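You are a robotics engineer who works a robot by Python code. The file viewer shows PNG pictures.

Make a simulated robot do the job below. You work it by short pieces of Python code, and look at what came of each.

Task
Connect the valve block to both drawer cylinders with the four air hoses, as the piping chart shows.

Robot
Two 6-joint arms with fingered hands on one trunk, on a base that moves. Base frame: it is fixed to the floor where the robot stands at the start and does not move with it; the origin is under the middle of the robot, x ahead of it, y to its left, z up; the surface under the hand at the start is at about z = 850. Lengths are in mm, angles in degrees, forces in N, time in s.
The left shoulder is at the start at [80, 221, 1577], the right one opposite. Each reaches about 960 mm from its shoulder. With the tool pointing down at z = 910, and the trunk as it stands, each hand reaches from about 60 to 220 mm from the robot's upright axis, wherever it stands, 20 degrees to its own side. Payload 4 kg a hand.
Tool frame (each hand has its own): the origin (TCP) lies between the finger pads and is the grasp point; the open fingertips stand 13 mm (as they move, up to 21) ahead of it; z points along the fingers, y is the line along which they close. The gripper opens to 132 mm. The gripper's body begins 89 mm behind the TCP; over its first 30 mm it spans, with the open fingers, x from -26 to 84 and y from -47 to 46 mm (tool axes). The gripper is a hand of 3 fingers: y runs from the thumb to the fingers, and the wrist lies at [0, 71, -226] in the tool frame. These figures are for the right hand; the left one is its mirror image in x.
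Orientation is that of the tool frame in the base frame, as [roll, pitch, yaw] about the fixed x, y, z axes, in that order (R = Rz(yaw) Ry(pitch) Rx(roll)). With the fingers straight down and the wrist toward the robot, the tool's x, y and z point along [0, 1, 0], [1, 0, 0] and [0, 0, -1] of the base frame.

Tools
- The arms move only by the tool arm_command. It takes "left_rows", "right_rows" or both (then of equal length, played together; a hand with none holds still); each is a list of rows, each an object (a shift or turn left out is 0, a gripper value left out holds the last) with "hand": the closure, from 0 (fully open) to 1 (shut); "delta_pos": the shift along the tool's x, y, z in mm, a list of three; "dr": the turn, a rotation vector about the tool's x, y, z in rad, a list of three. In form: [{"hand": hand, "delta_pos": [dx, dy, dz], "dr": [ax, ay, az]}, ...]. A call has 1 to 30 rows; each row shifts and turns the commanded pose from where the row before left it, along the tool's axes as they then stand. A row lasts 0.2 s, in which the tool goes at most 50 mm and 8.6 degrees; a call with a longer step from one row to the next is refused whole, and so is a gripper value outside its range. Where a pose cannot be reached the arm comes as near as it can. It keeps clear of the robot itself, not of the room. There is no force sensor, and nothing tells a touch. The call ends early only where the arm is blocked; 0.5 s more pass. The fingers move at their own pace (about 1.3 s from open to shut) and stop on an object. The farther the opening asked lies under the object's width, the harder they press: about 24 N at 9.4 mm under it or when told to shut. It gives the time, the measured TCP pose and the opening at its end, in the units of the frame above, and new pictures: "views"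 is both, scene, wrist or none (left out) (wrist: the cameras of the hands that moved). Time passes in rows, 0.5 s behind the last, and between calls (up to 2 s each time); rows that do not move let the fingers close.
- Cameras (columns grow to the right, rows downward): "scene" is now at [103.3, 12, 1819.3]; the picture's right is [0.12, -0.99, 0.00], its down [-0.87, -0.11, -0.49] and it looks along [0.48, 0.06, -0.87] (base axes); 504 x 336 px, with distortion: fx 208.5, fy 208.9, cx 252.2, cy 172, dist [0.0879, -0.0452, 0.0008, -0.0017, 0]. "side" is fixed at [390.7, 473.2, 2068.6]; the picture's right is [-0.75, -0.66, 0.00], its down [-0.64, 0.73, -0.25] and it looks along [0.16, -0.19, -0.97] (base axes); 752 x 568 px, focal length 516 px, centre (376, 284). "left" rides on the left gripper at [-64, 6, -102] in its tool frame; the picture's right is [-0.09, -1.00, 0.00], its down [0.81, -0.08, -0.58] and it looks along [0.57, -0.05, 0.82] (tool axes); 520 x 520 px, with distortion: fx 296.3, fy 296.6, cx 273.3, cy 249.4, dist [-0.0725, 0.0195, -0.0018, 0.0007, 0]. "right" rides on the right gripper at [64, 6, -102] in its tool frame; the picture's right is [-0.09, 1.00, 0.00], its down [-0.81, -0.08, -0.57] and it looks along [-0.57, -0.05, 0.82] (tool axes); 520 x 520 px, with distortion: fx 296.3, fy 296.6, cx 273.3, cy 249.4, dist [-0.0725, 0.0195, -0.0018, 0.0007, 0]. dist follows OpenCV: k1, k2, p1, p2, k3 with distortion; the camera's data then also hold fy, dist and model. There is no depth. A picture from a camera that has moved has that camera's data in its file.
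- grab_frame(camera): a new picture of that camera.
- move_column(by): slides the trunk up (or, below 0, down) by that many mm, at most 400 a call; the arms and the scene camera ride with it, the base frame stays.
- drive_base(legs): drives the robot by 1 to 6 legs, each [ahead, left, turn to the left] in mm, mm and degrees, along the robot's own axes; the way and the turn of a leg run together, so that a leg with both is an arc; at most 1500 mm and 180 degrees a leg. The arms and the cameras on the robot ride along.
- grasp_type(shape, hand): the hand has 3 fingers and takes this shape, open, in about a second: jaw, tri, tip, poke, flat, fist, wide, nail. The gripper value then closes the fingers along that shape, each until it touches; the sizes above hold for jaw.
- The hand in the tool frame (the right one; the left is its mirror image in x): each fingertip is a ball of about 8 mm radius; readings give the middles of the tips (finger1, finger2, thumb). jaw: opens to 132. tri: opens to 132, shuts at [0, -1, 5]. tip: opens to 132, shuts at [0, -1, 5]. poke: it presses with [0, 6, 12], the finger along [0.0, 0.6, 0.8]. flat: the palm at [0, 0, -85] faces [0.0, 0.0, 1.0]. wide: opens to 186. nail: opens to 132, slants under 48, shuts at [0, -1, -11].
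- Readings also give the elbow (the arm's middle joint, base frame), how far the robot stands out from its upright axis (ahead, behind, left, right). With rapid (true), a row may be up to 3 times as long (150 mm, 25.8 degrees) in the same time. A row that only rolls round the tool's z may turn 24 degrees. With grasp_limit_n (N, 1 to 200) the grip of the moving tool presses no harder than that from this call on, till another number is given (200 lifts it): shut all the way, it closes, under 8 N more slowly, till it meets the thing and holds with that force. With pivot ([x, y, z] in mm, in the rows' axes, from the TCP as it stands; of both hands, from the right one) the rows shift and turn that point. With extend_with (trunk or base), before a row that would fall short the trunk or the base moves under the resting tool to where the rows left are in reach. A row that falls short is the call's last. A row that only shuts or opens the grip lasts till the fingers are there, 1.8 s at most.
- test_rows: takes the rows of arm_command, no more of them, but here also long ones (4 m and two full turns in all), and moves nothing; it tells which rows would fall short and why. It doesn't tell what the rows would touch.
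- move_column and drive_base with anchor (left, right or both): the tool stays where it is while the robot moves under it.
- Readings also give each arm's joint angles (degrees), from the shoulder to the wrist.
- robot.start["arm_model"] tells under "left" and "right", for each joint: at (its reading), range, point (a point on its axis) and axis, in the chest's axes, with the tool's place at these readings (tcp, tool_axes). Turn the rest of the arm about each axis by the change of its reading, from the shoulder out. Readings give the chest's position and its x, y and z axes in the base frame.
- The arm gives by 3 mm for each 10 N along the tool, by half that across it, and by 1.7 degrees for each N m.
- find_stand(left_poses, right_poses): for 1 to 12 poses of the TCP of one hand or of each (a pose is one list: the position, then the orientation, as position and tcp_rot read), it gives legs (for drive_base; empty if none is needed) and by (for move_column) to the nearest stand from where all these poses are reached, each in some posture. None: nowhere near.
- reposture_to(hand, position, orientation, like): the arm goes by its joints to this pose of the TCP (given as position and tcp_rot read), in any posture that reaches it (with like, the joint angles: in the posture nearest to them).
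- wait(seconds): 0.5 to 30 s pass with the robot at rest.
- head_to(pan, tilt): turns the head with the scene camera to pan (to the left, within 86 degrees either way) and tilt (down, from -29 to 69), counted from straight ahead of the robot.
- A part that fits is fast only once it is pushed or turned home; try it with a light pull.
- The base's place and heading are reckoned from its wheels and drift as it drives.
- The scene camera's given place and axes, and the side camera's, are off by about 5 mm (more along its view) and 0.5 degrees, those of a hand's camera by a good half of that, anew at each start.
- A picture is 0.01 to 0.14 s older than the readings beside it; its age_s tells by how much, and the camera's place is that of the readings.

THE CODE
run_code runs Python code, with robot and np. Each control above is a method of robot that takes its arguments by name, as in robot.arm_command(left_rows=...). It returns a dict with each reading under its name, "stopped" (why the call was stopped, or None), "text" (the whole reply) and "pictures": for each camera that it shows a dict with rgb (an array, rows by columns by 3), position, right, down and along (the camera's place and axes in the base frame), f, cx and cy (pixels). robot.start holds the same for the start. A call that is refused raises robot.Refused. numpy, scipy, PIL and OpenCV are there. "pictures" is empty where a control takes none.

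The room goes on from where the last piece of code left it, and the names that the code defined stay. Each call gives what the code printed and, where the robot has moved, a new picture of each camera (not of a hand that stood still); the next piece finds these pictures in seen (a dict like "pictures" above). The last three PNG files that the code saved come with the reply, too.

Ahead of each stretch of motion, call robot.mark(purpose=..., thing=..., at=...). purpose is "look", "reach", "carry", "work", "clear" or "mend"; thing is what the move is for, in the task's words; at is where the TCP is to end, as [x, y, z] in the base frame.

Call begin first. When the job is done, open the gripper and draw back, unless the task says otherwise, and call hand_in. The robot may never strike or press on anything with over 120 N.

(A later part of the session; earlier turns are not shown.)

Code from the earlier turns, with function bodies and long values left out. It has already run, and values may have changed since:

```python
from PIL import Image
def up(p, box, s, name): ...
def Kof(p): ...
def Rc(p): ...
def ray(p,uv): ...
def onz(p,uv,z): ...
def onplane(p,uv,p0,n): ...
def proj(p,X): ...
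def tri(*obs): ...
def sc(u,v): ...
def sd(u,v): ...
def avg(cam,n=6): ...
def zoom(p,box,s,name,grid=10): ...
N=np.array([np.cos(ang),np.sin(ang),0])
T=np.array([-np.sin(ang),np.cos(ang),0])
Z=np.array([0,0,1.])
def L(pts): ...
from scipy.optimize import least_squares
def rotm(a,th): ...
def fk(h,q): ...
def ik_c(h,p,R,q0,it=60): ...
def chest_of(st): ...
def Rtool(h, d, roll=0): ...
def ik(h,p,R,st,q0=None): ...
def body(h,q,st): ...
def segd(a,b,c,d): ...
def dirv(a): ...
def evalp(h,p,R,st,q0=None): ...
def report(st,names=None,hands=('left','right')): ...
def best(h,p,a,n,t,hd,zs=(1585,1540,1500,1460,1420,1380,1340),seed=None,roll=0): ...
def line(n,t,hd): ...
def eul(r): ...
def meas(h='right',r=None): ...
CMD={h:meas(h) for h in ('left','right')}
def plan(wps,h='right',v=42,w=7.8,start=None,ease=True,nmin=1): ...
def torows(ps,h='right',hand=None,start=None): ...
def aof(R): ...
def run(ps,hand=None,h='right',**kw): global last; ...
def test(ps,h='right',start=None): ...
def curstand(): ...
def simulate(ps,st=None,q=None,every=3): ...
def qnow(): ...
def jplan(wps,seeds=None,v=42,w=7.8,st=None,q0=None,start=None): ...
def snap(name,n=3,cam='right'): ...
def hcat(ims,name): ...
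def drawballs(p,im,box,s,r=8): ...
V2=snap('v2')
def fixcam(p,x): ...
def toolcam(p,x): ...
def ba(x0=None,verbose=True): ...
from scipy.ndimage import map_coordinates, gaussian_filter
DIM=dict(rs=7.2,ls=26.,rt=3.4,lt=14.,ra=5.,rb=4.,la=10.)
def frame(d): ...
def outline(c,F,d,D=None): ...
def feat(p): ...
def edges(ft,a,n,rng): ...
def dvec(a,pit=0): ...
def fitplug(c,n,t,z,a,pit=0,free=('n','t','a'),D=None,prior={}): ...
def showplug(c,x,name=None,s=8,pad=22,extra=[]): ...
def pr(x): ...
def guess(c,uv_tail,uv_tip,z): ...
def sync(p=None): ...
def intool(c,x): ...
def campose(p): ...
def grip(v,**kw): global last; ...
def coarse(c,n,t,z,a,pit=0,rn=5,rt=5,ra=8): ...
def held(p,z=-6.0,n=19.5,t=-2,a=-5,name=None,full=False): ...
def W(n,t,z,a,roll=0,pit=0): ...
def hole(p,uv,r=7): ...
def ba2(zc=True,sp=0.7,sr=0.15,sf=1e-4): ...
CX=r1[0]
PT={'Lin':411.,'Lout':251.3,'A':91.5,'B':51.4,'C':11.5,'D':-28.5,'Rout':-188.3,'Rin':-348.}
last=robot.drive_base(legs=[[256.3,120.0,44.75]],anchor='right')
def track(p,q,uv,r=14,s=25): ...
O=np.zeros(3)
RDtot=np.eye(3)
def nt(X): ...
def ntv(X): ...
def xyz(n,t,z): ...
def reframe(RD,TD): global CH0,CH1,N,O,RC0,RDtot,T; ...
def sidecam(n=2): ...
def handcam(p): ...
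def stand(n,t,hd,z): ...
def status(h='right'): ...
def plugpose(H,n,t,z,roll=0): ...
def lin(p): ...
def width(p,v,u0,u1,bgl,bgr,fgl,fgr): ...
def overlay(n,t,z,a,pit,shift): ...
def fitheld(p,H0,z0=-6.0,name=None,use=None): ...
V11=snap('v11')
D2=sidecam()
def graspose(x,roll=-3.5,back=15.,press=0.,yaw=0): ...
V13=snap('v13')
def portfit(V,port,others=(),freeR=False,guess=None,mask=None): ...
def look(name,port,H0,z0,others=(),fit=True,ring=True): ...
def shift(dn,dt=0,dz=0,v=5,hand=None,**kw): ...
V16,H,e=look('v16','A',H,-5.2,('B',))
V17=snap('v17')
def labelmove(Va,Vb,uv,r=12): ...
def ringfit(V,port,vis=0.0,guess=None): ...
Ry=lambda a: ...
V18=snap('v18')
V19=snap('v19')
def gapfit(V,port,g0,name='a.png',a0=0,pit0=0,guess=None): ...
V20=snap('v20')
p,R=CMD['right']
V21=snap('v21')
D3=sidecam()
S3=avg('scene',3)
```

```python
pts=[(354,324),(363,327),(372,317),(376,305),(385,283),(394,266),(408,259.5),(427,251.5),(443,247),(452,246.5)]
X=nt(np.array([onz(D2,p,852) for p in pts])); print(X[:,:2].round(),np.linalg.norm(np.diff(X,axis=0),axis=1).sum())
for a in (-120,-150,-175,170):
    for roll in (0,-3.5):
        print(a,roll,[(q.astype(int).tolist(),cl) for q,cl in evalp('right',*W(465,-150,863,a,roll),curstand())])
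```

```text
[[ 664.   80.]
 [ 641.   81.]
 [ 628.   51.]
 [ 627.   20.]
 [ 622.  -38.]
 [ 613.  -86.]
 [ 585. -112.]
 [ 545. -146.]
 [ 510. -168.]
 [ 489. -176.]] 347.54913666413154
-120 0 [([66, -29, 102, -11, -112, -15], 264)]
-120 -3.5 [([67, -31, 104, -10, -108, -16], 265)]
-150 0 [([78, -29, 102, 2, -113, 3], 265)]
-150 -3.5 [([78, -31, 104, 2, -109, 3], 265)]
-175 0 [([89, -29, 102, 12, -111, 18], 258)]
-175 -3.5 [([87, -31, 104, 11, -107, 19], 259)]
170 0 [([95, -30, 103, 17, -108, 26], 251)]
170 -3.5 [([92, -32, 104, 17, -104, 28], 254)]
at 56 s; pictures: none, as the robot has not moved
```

```python
CMD['right']=campose(V21); p,R=CMD['right']
up_=(p+R@np.array([3,0,-32]),R)
ps0=plan([up_],v=16)
ps1=jplan([W(640,-40,1000,-30,-18),W(530,-175,985,-110,-8),W(470,-180,935,-165,-3.5)],start=up_)
simulate(ps0+ps1,every=2); test(ps0+ps1); print(len(ps1))
```

```text
IK miss 1 75.76856872043864 [  57.91  -28.51  124.6   -11.39 -115.    -21.27]
IK miss 2 45.61028927759668 [  86.46  -30.01  116.01    6.37 -115.     11.08]
0 [710.  89. 908.] [ -6.  -7.  95. -20. -94. -68.] err 0.1 fore 85 wrist 111
2 [708.  82. 928.] [ -4.  -9. 100. -20. -96. -71.] err 0.2 fore 97 wrist 116
4 [700.  65. 944.] [  -2.  -11.  104.  -20. -100.  -70.] err 0.0 fore 112 wrist 120
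6 [667.  10. 987.] [   5.  -18.  117.  -20. -109.  -66.] err 0.0 fore 161 wrist 149
8 [ 643.  -34. 1002.] [  13.  -23.  123.  -19. -113.  -60.] err 0.0 fore 195 wrist 181
10 [623. -67. 996.] [  22.  -25.  124.  -18. -115.  -54.] err 1.8 fore 216 wrist 207
11 [614. -82. 994.] [  26.  -25.  124.  -17. -115.  -51.] err 10.6 fore 226 wrist 219
12 [606. -95. 993.] [  30.  -26.  124.  -16. -115.  -48.] err 19.1 fore 236 wrist 231
13 [ 597. -109.  991.] [  34.  -26.  124.  -15. -115.  -44.] err 27.5 fore 245 wrist 242
14 [ 588. -121.  990.] [  38.  -27.  124.  -14. -115.  -40.] err 35.8 fore 253 wrist 253
15 [ 579. -133.  989.] [  42.  -27.  124.  -14. -115.  -37.] err 44.0 fore 260 wrist 263
16 [ 568. -145.  988.] [  46.  -28.  124.  -13. -115.  -33.] err 52.2 fore 267 wrist 273
17 [ 557. -156.  987.] [  50.  -28.  125.  -12. -115.  -29.] err 60.1 fore 272 wrist 283
18 [ 544. -166.  986.] [  54.  -28.  125.  -12. -115.  -25.] err 67.8 fore 277 wrist 292
19 [ 531. -175.  985.] [  58.  -29.  125.  -11. -115.  -22.] err 73.9 fore 280 wrist 301
20 [ 522. -185.  983.] [  62.  -29.  124.  -10. -115.  -17.] err 71.8 fore 283 wrist 310
21 [ 513. -192.  979.] [  66.  -29.  124.   -9. -115.  -13.] err 66.9 fore 283 wrist 317
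22 [ 503. -195.  973.] [  70.  -29.  123.   -7. -115.   -9.] err 62.4 fore 283 wrist 322
23 [ 494. -196.  965.] [  74.  -30.  122.   -4. -115.   -4.] err 57.9 fore 281 wrist 326
24 [ 486. -193.  957.] [  78.  -30.  120.   -1. -115.   -0.] err 53.7 fore 278 wrist 329
25 [ 478. -189.  948.] [  81.  -30.  119.    2. -115.    4.] err 50.2 fore 274 wrist 331
26 [ 472. -183.  939.] [  85.  -30.  117.    5. -115.    9.] err 47.0 fore 270 wrist 333
27 [ 470. -180.  935.] [  86.  -30.  116.    6. -115.   11.] err 45.6 fore 268 wrist 334
right hand would fall short: row 13, 14, 15, 16, 17, 18, 19, 20, 22, 24, 25, 26, 27 (row 13: the arm would meet the robot's body; short by 16.0 mm and 7.0 degrees; the last pose is in reach with the trunk moved by -750.0 mm; with extend_with the robot looks for a place from which the rows are in reach)
right fingertips at the last pose, as now bent (base frame): [[519.0, 34.0, 931.0], [501.0, 17.0, 930.0], [494.0, 44.0, 931.0]]
24
at 56 s; pictures: scene, side
```

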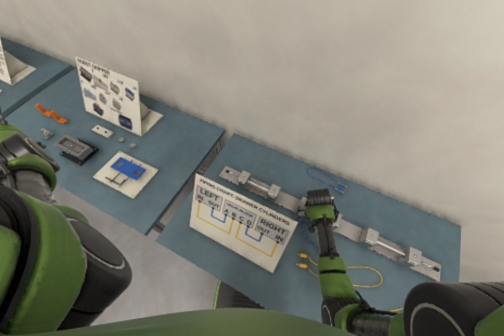

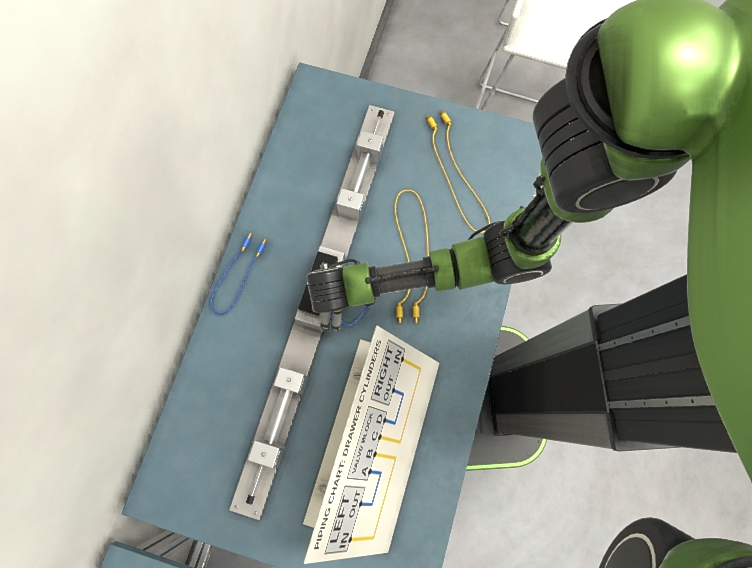

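```python
c=fixcam(V11,CX); print('prop edge',[nt(onplane(c,uv,xyz(0,197.4,0),T)) for uv in [(409,95),(416,50),(424,0)]])
def old2new(p):
    q=dict(p); q['position']=RDtot@p['position']+O
    for k in ('right','down','along'): q[k]=RDtot@p[k]
    return q
c=old2new(fixcam(V2,CX)); print([nt(onplane(c,uv,xyz(0,197.4,0),T)) for uv in [(205,441),(207,477)]])
Dn=sidecam(); print('corners',nt(onz(Dn,(376.5,324.6),1117)),nt(onz(Dn,(304.5,563),1117)),'prop2',nt(onz(Dn,(321,487),853)),nt(onz(Dn,(357,375),853)))
def clear(q,st):
    pts,tp,tR=body('right',q,st); tp=tp-[0,0,5]; pts=pts-[0,0,3]; S=[]
    u=(pts[2]-pts[4]); L=np.linalg.norm(u); ax=pts[3]-pts[4]; ax/=np.linalg.norm(ax)
    for s in np.arange(0,260,12): S.append((pts[4]+ax*s,50 if s<20 else 40 if s<90 else 27 if s<195 else 40))
    S.append((pts[2],58)); v=pts[5]-pts[4]; v/=np.linalg.norm(v)
    for s in (40,70,100): S.append((pts[4]+v*s,42))
    S.append((tp+tR@np.array([68,6,-105]),20))
    C=np.array([nt(a) for a,_ in S]); r=np.array([b for _,b in S])
    def d2(P,a,b): a,b=np.array(a,float),np.array(b,float); u=np.clip((P-a)@(b-a)/((b-a)@(b-a)),0,1); return np.linalg.norm(P-(a+u[:,None]*(b-a)),axis=1)
    db=np.hypot(d2(C[:,[0,2]],(443,850),(601,1117)),np.maximum(0,np.maximum(109-C[:,1],C[:,1]-540)))
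    dp=np.minimum(*[np.hypot(d2(C[:,[0,2]],(634,853),(585,1090)),C[:,1]-t) for t in (197,452)])
    return min((db-r).min(),(dp-r).min())
def evalc(w,st,seed=None):
    r=[(clear(q,st),q) for q in ik('right',w[0]+[0,0,5],w[1],st,seed)]; return max(r,key=lambda x:x[0]) if r else (None,None)
print('check',evalc(campose(V13),curstand(),qnow()),evalc(campose(V16),curstand(),qnow()))
for stn in [(258,110,21),(258,60,21),(220,110,21),(290,110,21),(290,60,21),(270,80,28)]:
    for nm,t in (('Lout',251),('Lin',411)):
        b=[]
        for roll in (8,0,-10,-20):
            o=[]
            for zc in (1586,1560,1530,1500,1470,1440):
                st=stand(*stn,zc); c1,q=evalc(W(696,t,905,2,roll),st,[-45,30,50,-30,-95,-50])
                if c1 is None: continue
                c2,q2=evalc(W(720,t,905,5,roll),st,q)
                if c2 is not None and q2[2]>20 and max(abs(q2[4]),abs(q[4]))<113: o.append((round(c1),zc))
            b.append((roll,max(o) if o else None))
        print(stn,nm,b)
```

```text
prop edge [array([633.25, 197.4 , 853.04]), array([610.17, 197.4 , 851.56]), array([587.35, 197.4 , 850.25])]
[array([635.08, 197.4 , 853.35]), array([623.4 , 197.4 , 898.59])]
corners [ 599.07  109.55 1117.  ] [ 597.81  530.77 1117.  ] prop2 [624.53 449.01 853.  ] [621.16 192.58 853.  ]
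check (np.float64(10.976429105547417), array([-10.64,  -6.3 ,  85.16, -31.56, -97.45, -60.3 ])) (np.float64(35.665513647694766), array([ -6.14,  -8.12,  94.94, -18.53, -94.61, -65.37]))
(258, 110, 21) Lout [(8, (15, 1586)), (0, (15, 1586)), (-10, (15, 1586)), (-20, (12, 1586))]
(258, 110, 21) Lin [(8, None), (0, None), (-10, (29, 1530)), (-20, (36, 1586))]
(258, 60, 21) Lout [(8, (19, 1560)), (0, (23, 1586)), (-10, (21, 1586)), (-20, (14, 1586))]
(258, 60, 21) Lin [(8, None), (0, None), (-10, (19, 1470)), (-20, (33, 1530))]
(220, 110, 21) Lout [(8, (16, 1586)), (0, (15, 1586)), (-10, (14, 1586)), (-20, (11, 1586))]
(220, 110, 21) Lin [(8, None), (0, None), (-10, (22, 1500)), (-20, (31, 1560))]
(290, 110, 21) Lout [(8, None), (0, (15, 1586)), (-10, (14, 1586)), (-20, (12, 1586))]
(290, 110, 21) Lin [(8, None), (0, (22, 1500)), (-10, (36, 1560)), (-20, (35, 1586))]
(290, 60, 21) Lout [(8, (25, 1586)), (0, (24, 1586)), (-10, (19, 1586)), (-20, (14, 1586))]
(290, 60, 21) Lin [(8, None), (0, None), (-10, (33, 1500)), (-20, (25, 1530))]
(270, 80, 28) Lout [(8, None), (0, (16, 1586)), (-10, (15, 1586)), (-20, (13, 1586))]
(270, 80, 28) Lin [(8, None), (0, None), (-10, (25, 1530)), (-20, (38, 1586))]
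at 56 s; pictures: none, as the robot has not moved
```

```python
def relstand(ahead,left,turn):
    x,y,h,z=curstand(); th=np.radians(turn); d=rotm(Z,np.radians(h)+th/2)@np.array([ahead,left,0])*np.sinc(th/2/np.pi); return (x+d[0],y+d[1],h+turn,z)
def tocur(w,st):
    c0,R0_=chest_of(curstand()); c1,R1=chest_of(st); M=R0_@R1.T; return (c0+M@(w[0]-c1),M@w[1])
ret=W(665,-70,985,-25,-18)
ps=plan([up_,ret],v=36); q=simulate(ps,every=2)
for leg in [(-170,0,0),(-230,0,0),(-170,0,-15)]:
    st=relstand(*leg); print(leg,nt([st[0],st[1],0]))
    wps=[tocur(w,st) for w in (W(490,-170,960,-110,-14),W(470,-180,925,-168,-8),W(455,-183,863,-168,-3.5))]
    p2=jplan(wps,q0=q,start=ret); simulate(p2,q=q,every=6); test(ps[::3]+[ret]+p2)
```

```text
0 [710.  86. 919.] [ -5.  -8.  97. -20. -95. -69.] err 0.0 fore 91 wrist 113
2 [697.  41. 962.] [   1.  -12.  109.  -20. -104.  -67.] err 0.0 fore 133 wrist 135
4 [679. -21. 981.] [  12.  -17.  116.  -20. -108.  -68.] err 0.0 fore 177 wrist 177
6 [665. -70. 985.] [  22.  -19.  118.  -21. -107.  -71.] err 0.0 fore 209 wrist 215
(-170, 0, 0) [99.11 49.44  0.  ]
IK miss 0 37.51337726124813 [  31.25  -19.03  113.97    4.66 -115.     11.13]
0 [666. -70. 985.] [  22.  -19.  118.  -20. -108.  -67.] err 0.0 fore 210 wrist 215
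4 [670. -78. 979.] [  25.  -19.  117.  -12. -115.  -37.] err 4.0 fore 214 wrist 213
5 [669. -82. 977.] [  25.  -19.  117.  -10. -115.  -30.] err 11.9 fore 216 wrist 214
6 [668. -87. 974.] [  26.  -19.  116.   -7. -115.  -22.] err 18.6 fore 218 wrist 214
7 [666. -92. 971.] [  27.  -19.  116.   -5. -115.  -15.] err 24.2 fore 220 wrist 215
8 [663. -98. 968.] [  28.  -19.  115.   -2. -115.   -7.] err 29.0 fore 221 wrist 216
9 [ 658. -103.  965.] [  30.  -19.  115.    1. -115.    0.] err 32.9 fore 223 wrist 217
10 [ 652. -107.  962.] [  31.  -19.  114.    3. -115.    8.] err 36.2 fore 225 wrist 218
11 [ 648. -112.  958.] [  32.  -19.  114.    6. -115.   15.] err 33.8 fore 227 wrist 218
12 [ 646. -115.  955.] [  33.  -19.  113.    9. -115.   23.] err 25.4 fore 229 wrist 218
13 [ 643. -117.  953.] [  34.  -19.  113.   12. -115.   30.] err 15.3 fore 231 wrist 218
14 [ 640. -117.  950.] [  35.  -20.  112.   15. -115.   37.] err 4.2 fore 233 wrist 218
18 [ 628. -120.  924.] [  42.  -20.  108.   27. -105.   60.] err 0.0 fore 244 wrist 233
20 [ 614. -122.  863.] [  48.  -18.   96.   28. -101.   51.] err 0.0 fore 247 wrist 258
right hand would fall short: row 11, 12, 13, 14, 15, 16, 17, 18 (row 11: joint 5 at its end (1 is at the shoulder); short by 5.0 mm and 8.0 degrees; another posture of the arm reaches the last pose; with extend_with the robot looks for a place from which the rows are in reach)
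right fingertips at the last pose, as now bent (base frame): [[623.0, 147.0, 859.0], [605.0, 132.0, 858.0], [599.0, 159.0, 860.0]]
(-230, 0, 0) [43.05 28.07  0.  ]
IK miss 0 42.921406425890815 [  25.51  -10.9   107.28    7.61 -115.     17.93]
0 [671. -68. 985.] [  22.  -19.  118.  -20. -108.  -67.] err 0.0 fore 209 wrist 215
4 [708. -67. 982.] [  22.  -14.  113.  -11. -115.  -37.] err 4.6 fore 208 wrist 215
5 [714. -70. 981.] [  23.  -13.  113.   -9. -115.  -29.] err 13.1 fore 208 wrist 216
6 [718. -73. 979.] [  23.  -12.  112.   -6. -115.  -21.] err 20.4 fore 208 wrist 217
7 [720. -76. 976.] [  24.  -12.  111.   -4. -115.  -13.] err 26.7 fore 209 wrist 217
8 [720. -79. 973.] [  24.  -11.  110.   -1. -115.   -5.] err 32.0 fore 209 wrist 217
9 [717. -83. 969.] [  24.  -11.  109.    2. -115.    2.] err 36.4 fore 209 wrist 217
10 [712. -86. 965.] [  25.  -11.  108.    5. -115.   10.] err 40.1 fore 210 wrist 216
11 [705. -88. 960.] [  26.  -11.  107.    8. -115.   18.] err 41.6 fore 210 wrist 215
12 [702. -91. 956.] [  26.  -11.  107.   10. -115.   26.] err 33.9 fore 210 wrist 214
13 [699. -93. 952.] [  27.  -11.  106.   13. -115.   33.] err 23.1 fore 211 wrist 213
14 [695. -95. 949.] [  28.  -12.  106.   16. -115.   40.] err 11.0 fore 213 wrist 212
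18 [681. -96. 933.] [  32.  -13.  104.   27. -107.   65.] err 0.0 fore 222 wrist 218
21 [ 670. -101.  863.] [ 39. -12.  91.  31. -98.  59.] err 0.0 fore 230 wrist 248
right hand would fall short: row 11, 12, 13, 14, 15, 16, 17, 18, 19 (row 11: joint 5 at its end (1 is at the shoulder); short by 4.0 mm and 8.0 degrees; another posture of the arm reaches the last pose; with extend_with the robot looks for a place from which the rows are in reach)
right fingertips at the last pose, as now bent (base frame): [[664.0, 191.0, 859.0], [646.0, 176.0, 859.0], [640.0, 203.0, 860.0]]
(-170, 0, -15) [93.04 70.8   0.  ]
IK miss 0 44.815959527057025 [  12.28  -10.58  106.98    6.77 -115.     15.9 ]
0 [673. -62. 985.] [  20.  -18.  117.  -20. -109.  -66.] err 0.0 fore 204 wrist 209
3 [706. -29. 982.] [  15.  -14.  113.  -12. -115.  -37.] err 6.4 fore 185 wrist 184
4 [713. -23. 980.] [  14.  -13.  112.   -9. -115.  -27.] err 16.5 fore 182 wrist 178
5 [716. -20. 977.] [  13.  -12.  111.   -6. -115.  -18.] err 24.8 fore 178 wrist 174
6 [718. -19. 974.] [  13.  -11.  110.   -3. -115.  -10.] err 31.6 fore 176 wrist 170
7 [716. -18. 970.] [  12.  -11.  109.    0. -115.   -1.] err 37.0 fore 173 wrist 166
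8 [711. -19. 965.] [  12.  -11.  108.    4. -115.    8.] err 41.4 fore 171 wrist 162
9 [704. -20. 960.] [  12.  -11.  107.    7. -115.   16.] err 43.9 fore 169 wrist 158
10 [701. -21. 956.] [  13.  -11.  106.   10. -115.   24.] err 35.4 fore 168 wrist 155
11 [699. -24. 952.] [  13.  -11.  106.   13. -115.   32.] err 24.7 fore 169 wrist 153
12 [696. -26. 949.] [  14.  -11.  105.   15. -115.   39.] err 13.0 fore 170 wrist 152
18 [679. -40. 882.] [  24.  -12.   94.   30. -100.   61.] err 0.0 fore 190 wrist 188
19 [673. -41. 863.] [ 26. -11.  90.  31. -99.  57.] err 0.0 fore 193 wrist 197
right hand would fall short: row 9, 10, 11, 12, 13, 14, 15, 16, 17, 18 (row 9: joint 5 at its end (1 is at the shoulder); short by 4.0 mm and 4.0 degrees; another posture of the arm reaches the last pose; with extend_with the robot looks for a place from which the rows are in reach)
right fingertips at the last pose, as now bent (base frame): [[642.0, 250.0, 859.0], [628.0, 231.0, 858.0], [616.0, 255.0, 860.0]]
at 56 s; pictures: scene, side
```

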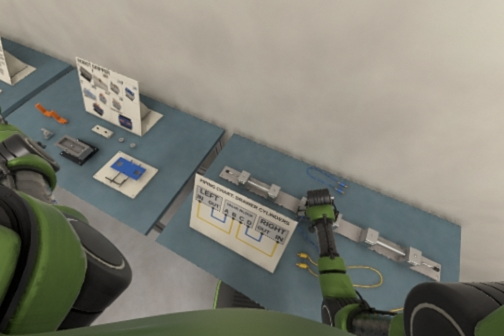

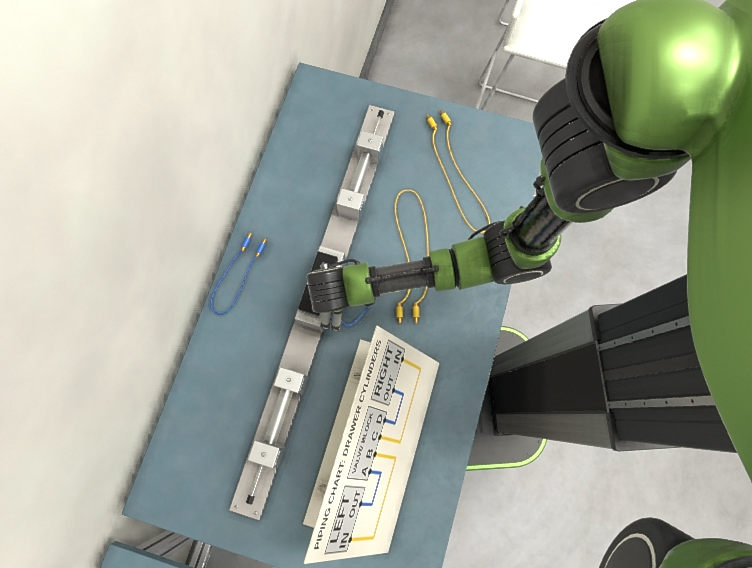

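```python
p,R=CMD['right']
robot.mark(purpose='clear',thing='let go of the blue hose plug in port A',at=[float(v) for v in ret[0]])
ps=[(p,R)]+plan([up_,ret],v=36)
run(ps,hand=0.80)
V22=snap('v22',2)
robot.mark(purpose='reach',thing='blue air hose, second plug (step back to reach it)',at=[float(v) for v in xyz(455,-183,863)])
last=robot.drive_base(legs=[[-170,0,0]]); print(last['stopped'],last['robot x, y, heading'])
V23=snap('v23',2); CMD['right']=campose(V23); status()
Image.fromarray(V22['rgb'][::-1,::-1]).resize((900,900),Image.BICUBIC).save('a.png')
```

```text
t 60.0 stopped None | nt [664.47 -69.1  983.6 ] a -24.6 | meas-cmd [-0.53  0.9  -1.4 ] rot [-0.    0.02 -0.38] | w 26.4
  tips [[11.8, 21.5, 5.1], [-12.4, 20.8, 5.4], [0.6, -22.3, 3.6]] q [22.1, -19.7, 0.0, 117.6, -20.8, -105.8, -71.0] chest [182.1, 208.6, 1577.0]
None [66.8, 79.3, 46.2]
t 62.0 stopped None | nt [ 502.13 -132.63  984.8 ] a -25.0 | meas-cmd [ 0.05 -1.48  0.84] rot [-0.03 -0.11  0.09] | w 26.4
  tips [[11.8, 21.5, 5.1], [-12.4, 20.8, 5.4], [0.6, -22.3, 3.6]] q [22.1, -19.9, 0.0, 117.9, -20.8, -105.8, -71.0] chest [61.2, 84.1, 1577.1]
at 62 s; pictures: scene, right, left, side, a.png
```

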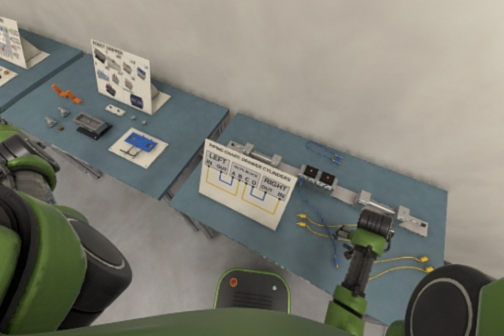

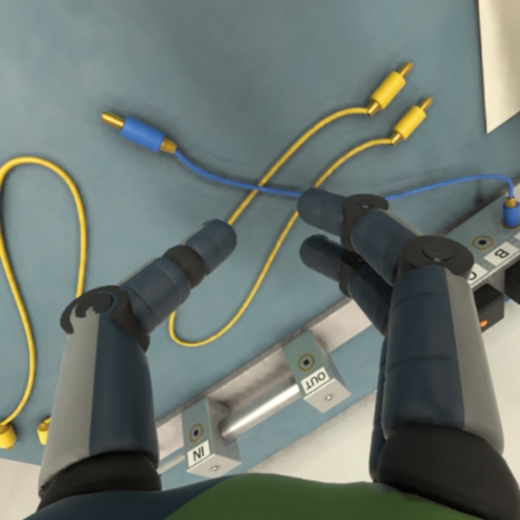

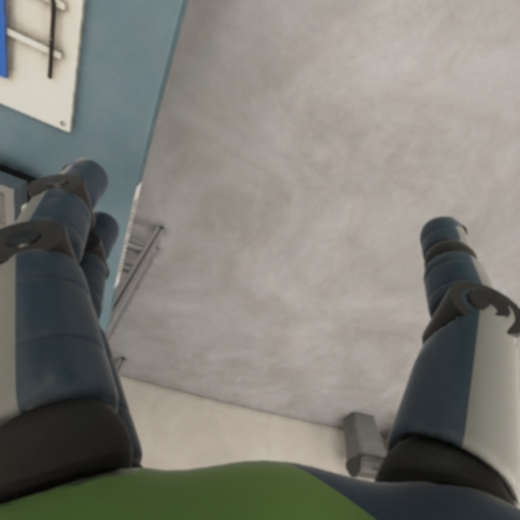

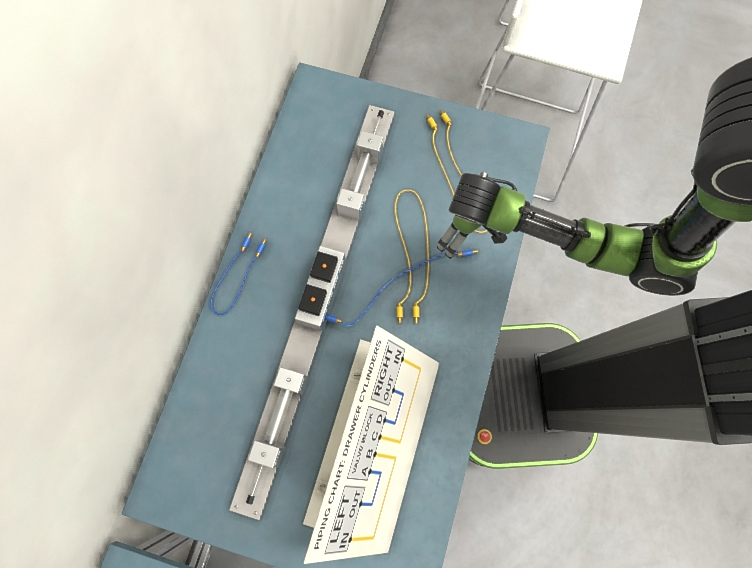

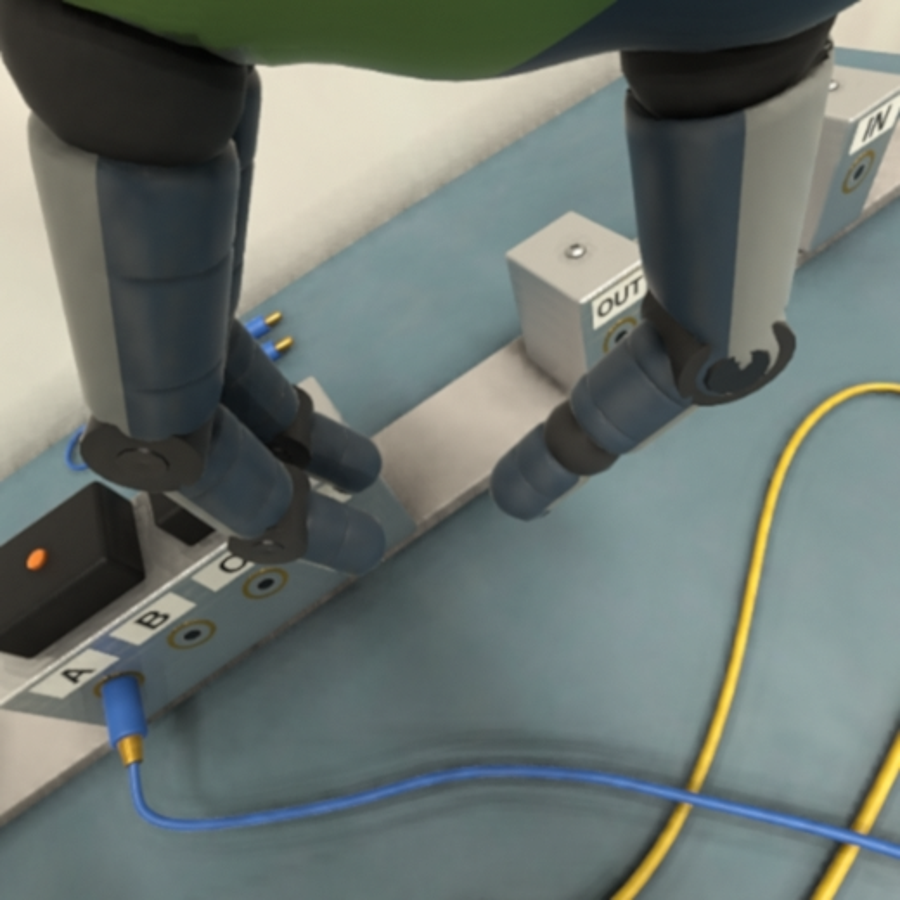

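```python
def register(V,feats,apply=True):
    c=fixcam(V,CX); A_=np.array([xyz(*q) for _,q in feats])[:,:2]; B_=np.array([onz(c,uv,q[2]) for uv,q in feats])[:,:2]
    ca,cb=A_.mean(0),B_.mean(0); H_=(A_-ca).T@(B_-cb); dth=np.arctan2(H_[0,1]-H_[1,0],H_[0,0]+H_[1,1]) if len(feats)>1 else 0.
    RD=rotm(Z,dth); TD=np.r_[cb,0]-RD@np.r_[ca,0]; print('rot %.2f'%np.degrees(dth),'shift',ntv(np.r_[cb-ca,0]),'res',((np.c_[A_,np.zeros(len(A_))]@RD.T+TD)[:,:2]-B_).ravel())
    if apply: reframe(RD,TD)
def portfeats(V,names,r=5,search=None):
    c=fixcam(V,CX); return [(hole(V,search[k] if search else proj(c,xyz(731.3,PT[k],899.6)),r),(731.3,PT[k],899.6)) for k in names]
c=fixcam(V23,CX)
y1a=fitplug(c,*coarse(c,*guess(c,(392,141),(431,98),857.5),rn=2,rt=2,ra=2)); y1b=fitplug(c,*coarse(c,*guess(c,(368,113),(411,64),857.5),rn=2,rt=2,ra=2)); pr(y1a); pr(y1b)
register(V23,portfeats(V23,['B','Rout','Rin'],4,{'B':(483,241),'Rout':(307,362),'Rin':(197,433)}))
def findplug(V,uv_tail,uv_tip,name='a.png'):
    c=fixcam(V,CX); x=fitplug(c,*coarse(c,*guess(c,uv_tail,uv_tip,857.5),rn=2,rt=2,ra=4)); pr(x); showplug(c,x,name,6,25); return x
y1a=findplug(V23,(392,141),(431,98)); y1b=findplug(V23,(368,113),(411,64))
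XB=findplug(V23,(176,149),(102,116))
gp=graspose(XB,press=0.); pre=(gp[0]+[0,0,45],gp[1])
ps=jplan([pre],seeds=[[45,-20,105,25,-105,50]]); print(len(ps)); simulate(ps,every=2); test(ps+[gp])
print([round(float(min((p+R@np.array(t))[2] for t in [(12,21,5),(-12,21,5),(0,-22,4)]))) for p,R in ps])
```

```text
{'n': 571.06, 't': 36.2, 'z': 857.5, 'a': 105.26, 'pit': 0.0, 'rs': 7.55, 'ls': 26.85, 'rt': 3.2, 'lt': 13.55, 'ra': 5.0, 'rb': 3.7, 'la': 10.0, 'rms': 0.45}
{'n': 533.68, 't': 24.48, 'z': 857.5, 'a': 105.43, 'pit': 0.0, 'rs': 7.55, 'ls': 26.85, 'rt': 3.2, 'lt': 13.55, 'ra': 5.0, 'rb': 3.7, 'la': 10.0, 'rms': 0.39}
rot 0.04 shift [-0.88  0.76  0.  ] res [-1.1   2.21  0.4  -0.59  0.7  -1.62]
{'n': 572.07, 't': 35.55, 'z': 857.5, 'a': 105.23, 'pit': 0.0, 'rs': 7.55, 'ls': 26.85, 'rt': 3.2, 'lt': 13.55, 'ra': 5.0, 'rb': 3.7, 'la': 10.0, 'rms': 0.45}
{'n': 534.69, 't': 23.86, 'z': 857.5, 'a': 105.39, 'pit': 0.0, 'rs': 7.55, 'ls': 26.85, 'rt': 3.2, 'lt': 13.55, 'ra': 5.0, 'rb': 3.7, 'la': 10.0, 'rms': 0.39}
{'n': 447.09, 't': -171.32, 'z': 857.5, 'a': -152.18, 'pit': 0.0, 'rs': 7.55, 'ls': 26.85, 'rt': 3.2, 'lt': 13.55, 'ra': 5.0, 'rb': 3.7, 'la': 10.0, 'rms': 0.64}
18
0 [ 506. -131.  982.] [  21.  -20.  118.  -20. -107.  -66.] err 0.0 fore 285 wrist 285
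2 [ 517. -131.  973.] [  24.  -20.  116.  -14. -108.  -52.] err 0.0 fore 290 wrist 290
4 [ 525. -135.  964.] [  26.  -20.  115.   -8. -108.  -38.] err 0.0 fore 296 wrist 295
6 [ 527. -142.  955.] [  28.  -19.  113.   -3. -108.  -25.] err 0.0 fore 303 wrist 299
8 [ 525. -151.  945.] [  30.  -19.  111.    3. -109.  -11.] err 0.0 fore 310 wrist 303
10 [ 517. -159.  935.] [  33.  -19.  109.    8. -109.    3.] err 0.0 fore 317 wrist 307
12 [ 504. -165.  925.] [  35.  -19.  108.   14. -110.   16.] err 0.0 fore 325 wrist 310
14 [ 487. -168.  916.] [  37.  -19.  106.   19. -111.   30.] err 0.0 fore 334 wrist 313
16 [ 466. -166.  909.] [  39.  -19.  104.   24. -111.   44.] err 0.0 fore 342 wrist 317
17 [ 461. -165.  908.] [  40.  -19.  104.   26. -111.   47.] err 0.0 fore 344 wrist 318
every row is in reach
right fingertips at the last pose, as now bent (base frame): [[510.0, 43.0, 860.0], [496.0, 24.0, 860.0], [469.0, 59.0, 859.0]]
[971, 965, 960, 956, 951, 946, 942, 937, 933, 928, 923, 919, 915, 911, 908, 906, 904, 903]
at 62 s; pictures: scene, side, a.png
```

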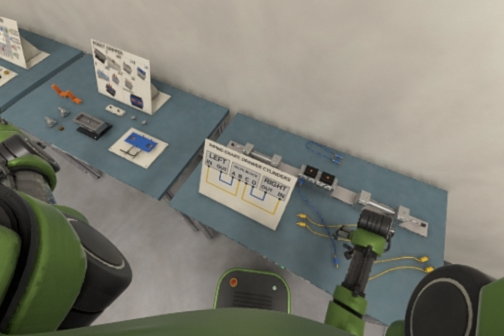

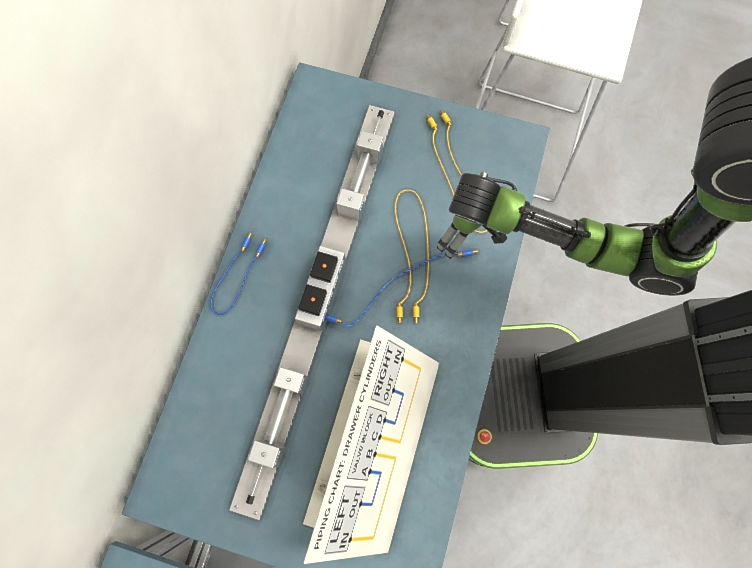

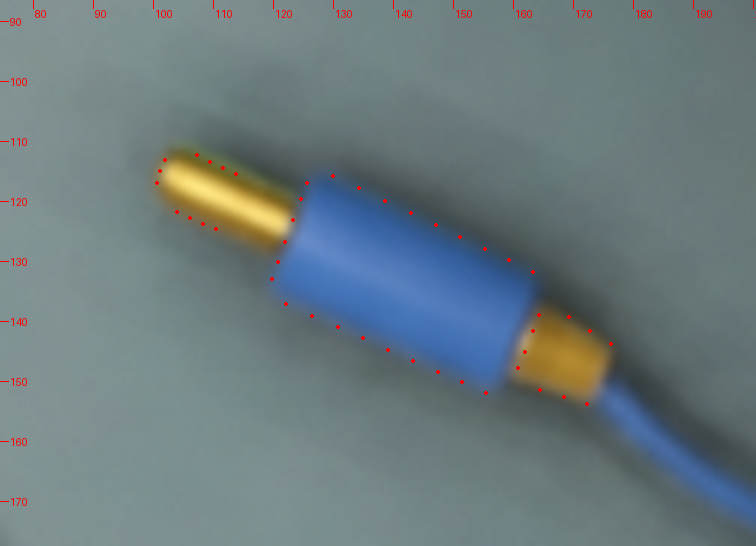

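```python
gp=graspose(XB,press=0.); pre=(gp[0]+[0,0,20],gp[1])
ps=jplan([(gp[0]+[0,0,42],gp[1]),pre],seeds=[[45,-20,105,25,-105,50],None])
robot.mark(purpose='reach',thing='blue air hose, second plug',at=[float(v) for v in gp[0]])
run(ps,hand=0.80)
def refine(name,X):
    V=snap(name); c=fixcam(V,CX); x=fitplug(c,*coarse(c,X['n'],X['t'],857.5,X['a'],rn=4,rt=4,ra=4)); pr(x); print('in tool',intool(name,x),'tcp',nt(campose(V)[0])); showplug(c,x,'a.png',6,50)
    y=fitplug(c,x['n'],x['t'],857.5,x['a'],free=('n','t','a','z')); print('z by size %.1f'%y['z']); return V,x
V24,XB=refine('v24',XB)
```

```text
t 66.2 stopped None | nt [ 461.93 -166.78  882.9 ] a -152.3 | meas-cmd [ 1.33 -2.   -0.34] rot [ 0.   -0.21  0.08] | w 26.4
  tips [[11.8, 21.5, 5.1], [-12.4, 20.8, 5.4], [0.6, -22.3, 3.6]] q [40.9, -17.6, 0.0, 97.8, 24.6, -107.7, 43.5] chest [65.1, 86.6, 1577.1]
{'n': 445.06, 't': -170.29, 'z': 857.5, 'a': -152.55, 'pit': 0.0, 'rs': 7.55, 'ls': 26.85, 'rt': 3.2, 'lt': 13.55, 'ra': 5.0, 'rb': 3.7, 'la': 10.0, 'rms': 0.55}
in tool (array([-16.42,  -3.71,  25.58]), array([-1.  , -0.01,  0.  ])) tcp [ 460.66 -164.54  883.2 ]
z by size 854.3
at 66 s; pictures: scene, right, side, a.png
```

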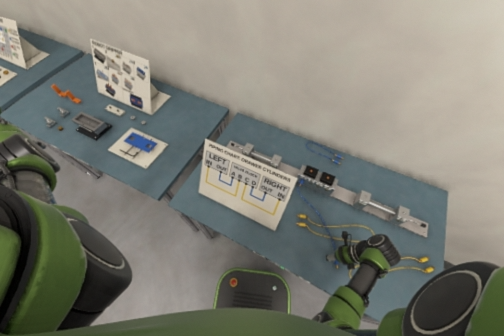

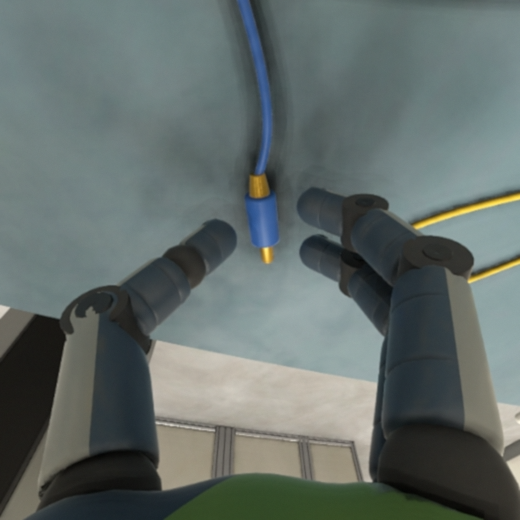

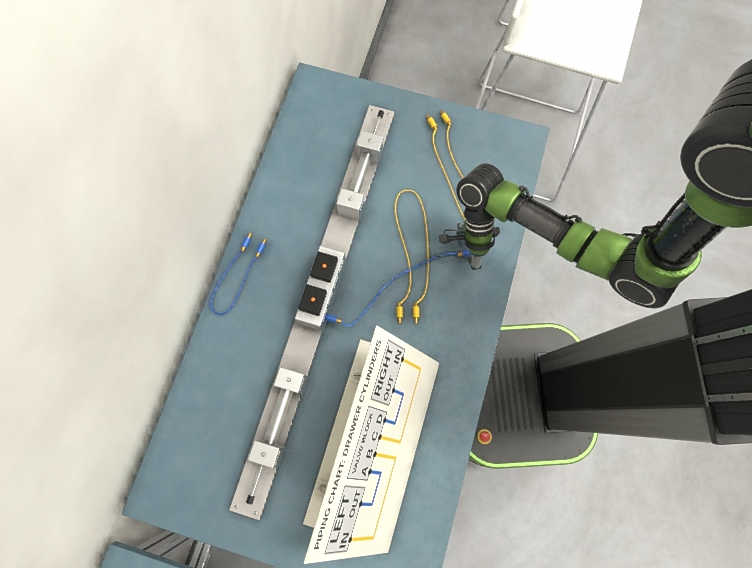

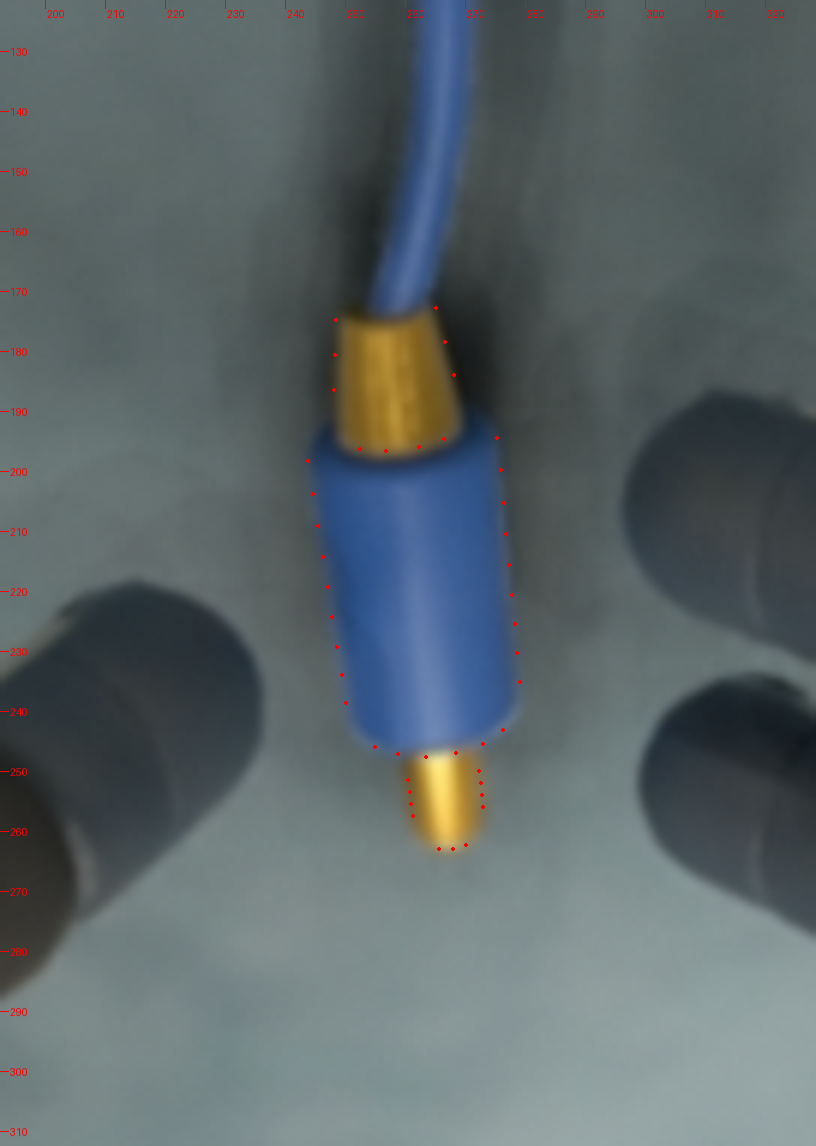

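```python
c=fixcam(V24,CX); x=fitplug(c,XB['n'],XB['t'],857.4,XB['a'],free=('n','t','a','rs','ls','lt','rt')); pr(x)
DIM.update(rs=7.4,ls=26.2,lt=13.7,rt=3.25)
XB=fitplug(c,XB['n'],XB['t'],857.4,XB['a'])
def pick(V,X,name,back=15.3,press=2.3,yaw=1.5,roll=-3.5,openv=0.80,force=10):
    CMD['right']=campose(V); gp=graspose(X,roll=roll,back=back,press=press,yaw=yaw)
    top=graspose(X,roll=roll,back=back,press=-4,yaw=yaw)
    ps=plan([top],v=9,w=3,ease=False)+[graspose(X,roll=roll,back=back,press=0,yaw=yaw),gp,gp]
    run(ps+[gp,gp,gp],hand=[openv]*len(ps)+[1.0]*3,grasp_limit_n=force)
    Vn=snap(name); c=fixcam(Vn,CX); tp=campose(Vn)[0]; print('tcp',nt(tp))
    g=coarse(handcam(Vn),back,-0.8,-5.2,-2,rn=3,rt=3,ra=4); Hn=fitheld(Vn,dict(n=g[0],t=g[1],a=g[3],pit=0),z0=-5.2,name='a.png'); return Vn,Hn
V25,H=pick(V24,XB,'v25')
```

```text
{'n': 445.0, 't': -170.34, 'z': 857.4, 'a': -152.46, 'pit': 0.0, 'rs': 7.31, 'ls': 26.42, 'rt': 2.74, 'lt': 13.68, 'ra': 5.0, 'rb': 3.7, 'la': 10.0, 'rms': 0.17}
t 68.9 stopped None | nt [ 461.08 -164.6   864.3 ] a -151.2 | meas-cmd [ 2.12 -0.97  3.36] rot [0.3  0.4  0.01] | w 11.6
  tips [[12.0, 10.9, 5.5], [-12.1, 11.6, 5.1], [-0.2, -17.1, 3.0]] q [41.0, -16.9, 0.0, 93.9, 24.2, -105.1, 40.9] chest [63.3, 86.4, 1576.2]
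tcp [ 459.34 -164.2   864.7 ]
{'n': 14.14, 't': -2.35, 'z': -5.49, 'a': 0.38, 'pit': -1.16, 'rms': 0.46} tip [27.84 -2.26 -5.76]
at 69 s; pictures: scene, right, side, a.png
```

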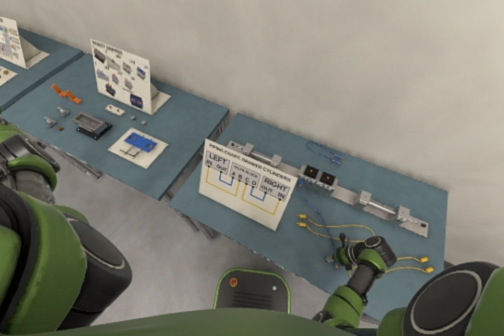

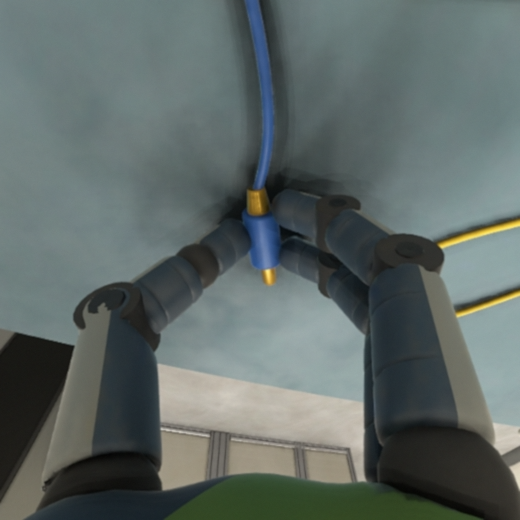

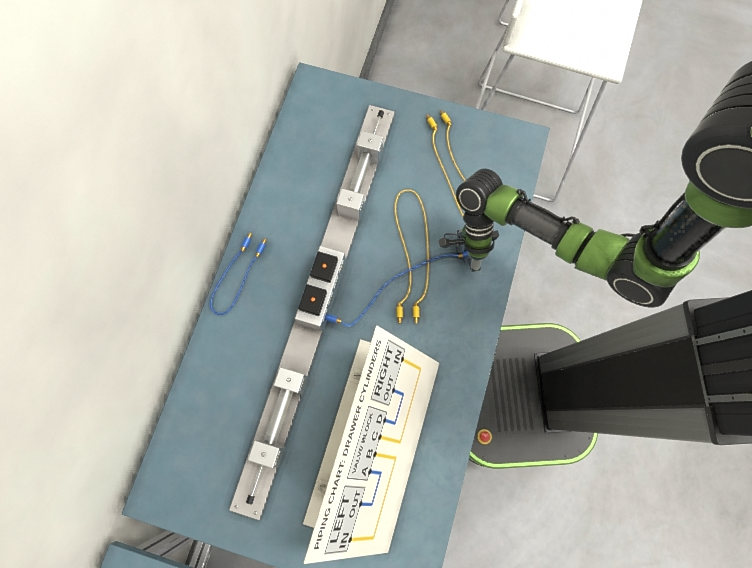

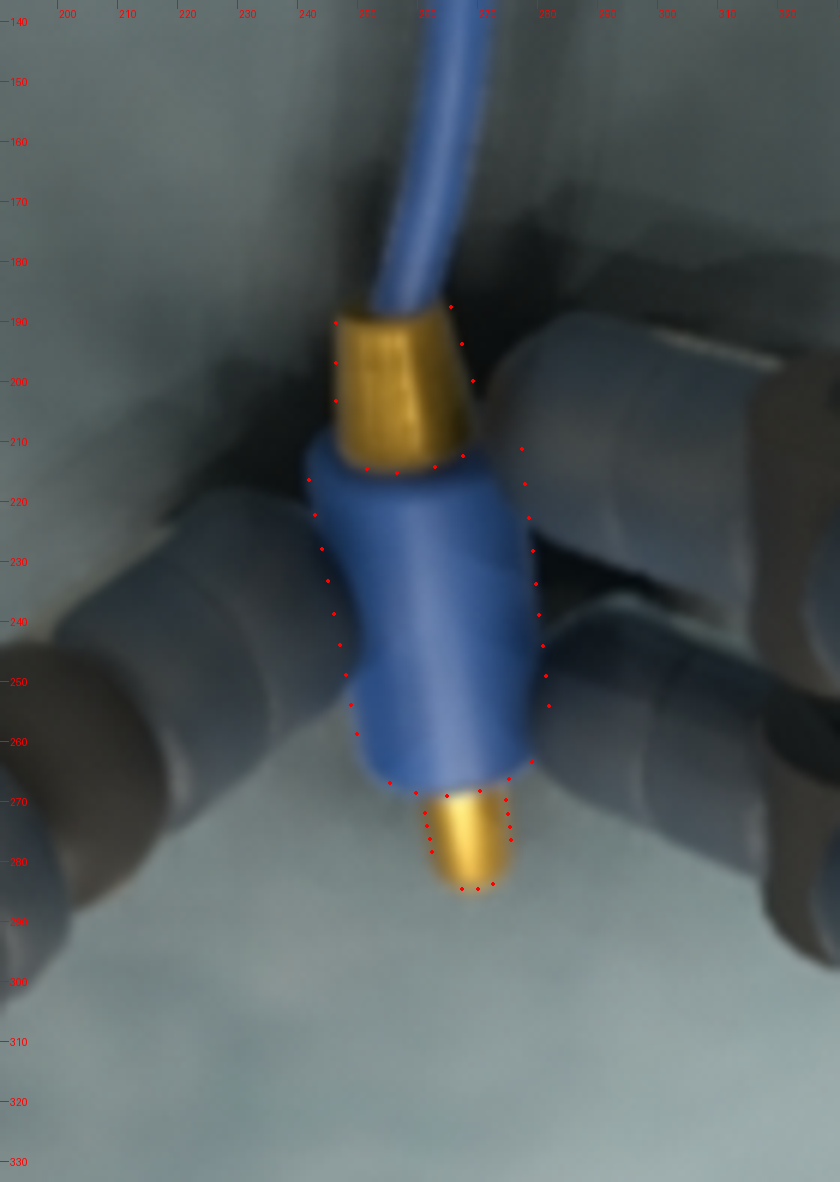

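```python
Z0=-6.0; H=fitheld(V25,H,z0=Z0)
tp,tR=campose(V25); CMD['right']=(tp+[0,0,-3],tR)
b=nt([*last['robot x, y, heading'][:2],0]); hd=last['robot x, y, heading'][2]-np.degrees(np.arctan2(N[1],N[0])); print(b,hd)
goal=(278,58,21); dl=rotm(Z,-np.radians(hd))@np.array([goal[0]-b[0],goal[1]-b[1],0]); print(dl)
w1=W(505,-50,1000,-8,-10)
ps=jplan([(tp+[0,0,30]+8*N+4*T,tR),w1],seeds=[None,[10,-20,118,-25,-105,-70]]); print(len(ps)); q=simulate(ps,every=3); test(ps)
print([round(float(min((p+R@np.array(t))[2] for t in [(12,21,5),(-12,21,5),(0,-22,4),(-30,0,6)]))) for p,R in ps])
PSL=ps
def simc(ps,st,q,every=2):
    c,Rz=chest_of(st); m=1e9
    for i,(p,R) in enumerate(ps):
        q,e=ik_c('right',Rz.T@(p+[0,0,5]-c),Rz.T@R,q); cl=clear(q,st); m=min(m,cl)
        if i%every==0 or i==len(ps)-1 or e>1.5: print(i,nt(p).round(),q.round(),'err %.1f'%e,'clear %.0f'%cl)
    print('min clear %.0f'%m); return q
st=stand(*goal,1577); w2=(w1[0]+(goal[0]-b[0])*N+(goal[1]-b[1])*T,w1[1])
ps=plan([W(712,90,1000,0,-8),W(706,220,965,0,-3),plugpose(H,710,PT['Lout'],900,-2)],start=w2,v=32); simc(ps,st,q,1)
```

```text
{'n': 14.72, 't': -2.47, 'z': -6.15, 'a': 0.41, 'pit': -0.59, 'rms': 0.47} tip [28.42 -2.37 -6.29]
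[98.89 45.72  0.  ] 20.530119457218365
[172.04 -51.32   0.  ]
IK miss 1 7.2167558020517895 [  -2.98  -14.63  116.77  -28.47 -115.    -68.1 ]
21
0 [ 464. -162.  882.] [  39.  -17.   98.   25. -108.   45.] err 0.0 fore 341 wrist 319
3 [ 504. -122.  943.] [  25.  -18.  110.   22. -113.   41.] err 0.0 fore 286 wrist 262
6 [526. -93. 967.] [  16.  -17.  114.   14. -114.   26.] err 0.0 fore 255 wrist 236
9 [538. -70. 980.] [  10.  -17.  115.    5. -115.    8.] err 1.7 fore 236 wrist 221
10 [540. -63. 984.] [   9.  -17.  116.    2. -115.    1.] err 2.9 fore 231 wrist 218
11 [540. -57. 986.] [   7.  -16.  116.   -1. -115.   -6.] err 4.0 fore 226 wrist 215
12 [539. -52. 989.] [   6.  -16.  116.   -4. -115.  -12.] err 4.9 fore 222 wrist 212
13 [538. -47. 990.] [   4.  -16.  116.   -7. -115.  -20.] err 5.5 fore 218 wrist 209
14 [535. -44. 992.] [   3.  -16.  117.  -10. -115.  -27.] err 6.1 fore 215 wrist 207
15 [531. -42. 993.] [   2.  -16.  117.  -14. -115.  -34.] err 6.7 fore 212 wrist 205
16 [526. -41. 994.] [   1.  -15.  117.  -17. -115.  -41.] err 7.1 fore 209 wrist 203
17 [521. -42. 996.] [  -0.  -15.  117.  -20. -115.  -49.] err 7.4 fore 206 wrist 201
18 [515. -44. 997.] [  -2.  -15.  117.  -24. -115.  -57.] err 7.5 fore 203 wrist 199
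19 [508. -48. 999.] [  -3.  -15.  117.  -27. -115.  -64.] err 7.6 fore 201 wrist 197
20 [ 505.  -50. 1000.] [  -3.  -15.  117.  -28. -115.  -68.] err 7.2 fore 200 wrist 196
every row is in reach
right fingertips at the last pose, as now bent (base frame): [[461.0, 177.0, 997.0], [484.0, 185.0, 997.0], [481.0, 155.0, 994.0]]
[876, 905, 922, 935, 944, 951, 956, 961, 965, 968, 971, 974, 976, 978, 980, 982, 984, 986, 988, 991, 992]
0 [ 689.  -23. 1000.] [  -5.  -13.  116.  -28. -115.  -67.] err 12.4 clear 118
1 [ 697.    6. 1000.] [  -9.  -10.  113.  -28. -115.  -65.] err 24.1 clear 93
2 [ 704.   36. 1000.] [ -14.   -7.  109.  -28. -115.  -63.] err 33.5 clear 70
3 [ 709.   67. 1000.] [ -18.   -3.  106.  -28. -115.  -61.] err 40.7 clear 52
4 [ 713.   97. 1000.] [ -21.    0.  102.  -28. -115.  -59.] err 47.3 clear 43
5 [714. 127. 997.] [ -25.    4.   97.  -27. -115.  -55.] err 55.1 clear 45
6 [713. 157. 990.] [ -28.    8.   91.  -26. -115.  -51.] err 57.0 clear 47
7 [711. 187. 981.] [ -31.   12.   85.  -25. -115.  -47.] err 53.4 clear 42
8 [707. 214. 969.] [ -34.   16.   77.  -24. -115.  -43.] err 43.5 clear 36
9 [702. 235. 948.] [ -36.   19.   68.  -22. -115.  -38.] err 20.3 clear 32
10 [698. 249. 920.] [ -37.   22.   59.  -21. -113.  -34.] err 0.0 clear 26
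11 [695. 254. 906.] [ -38.   23.   54.  -20. -110.  -32.] err 0.0 clear 22
min clear 22
at 69 s; pictures: scene, side
```

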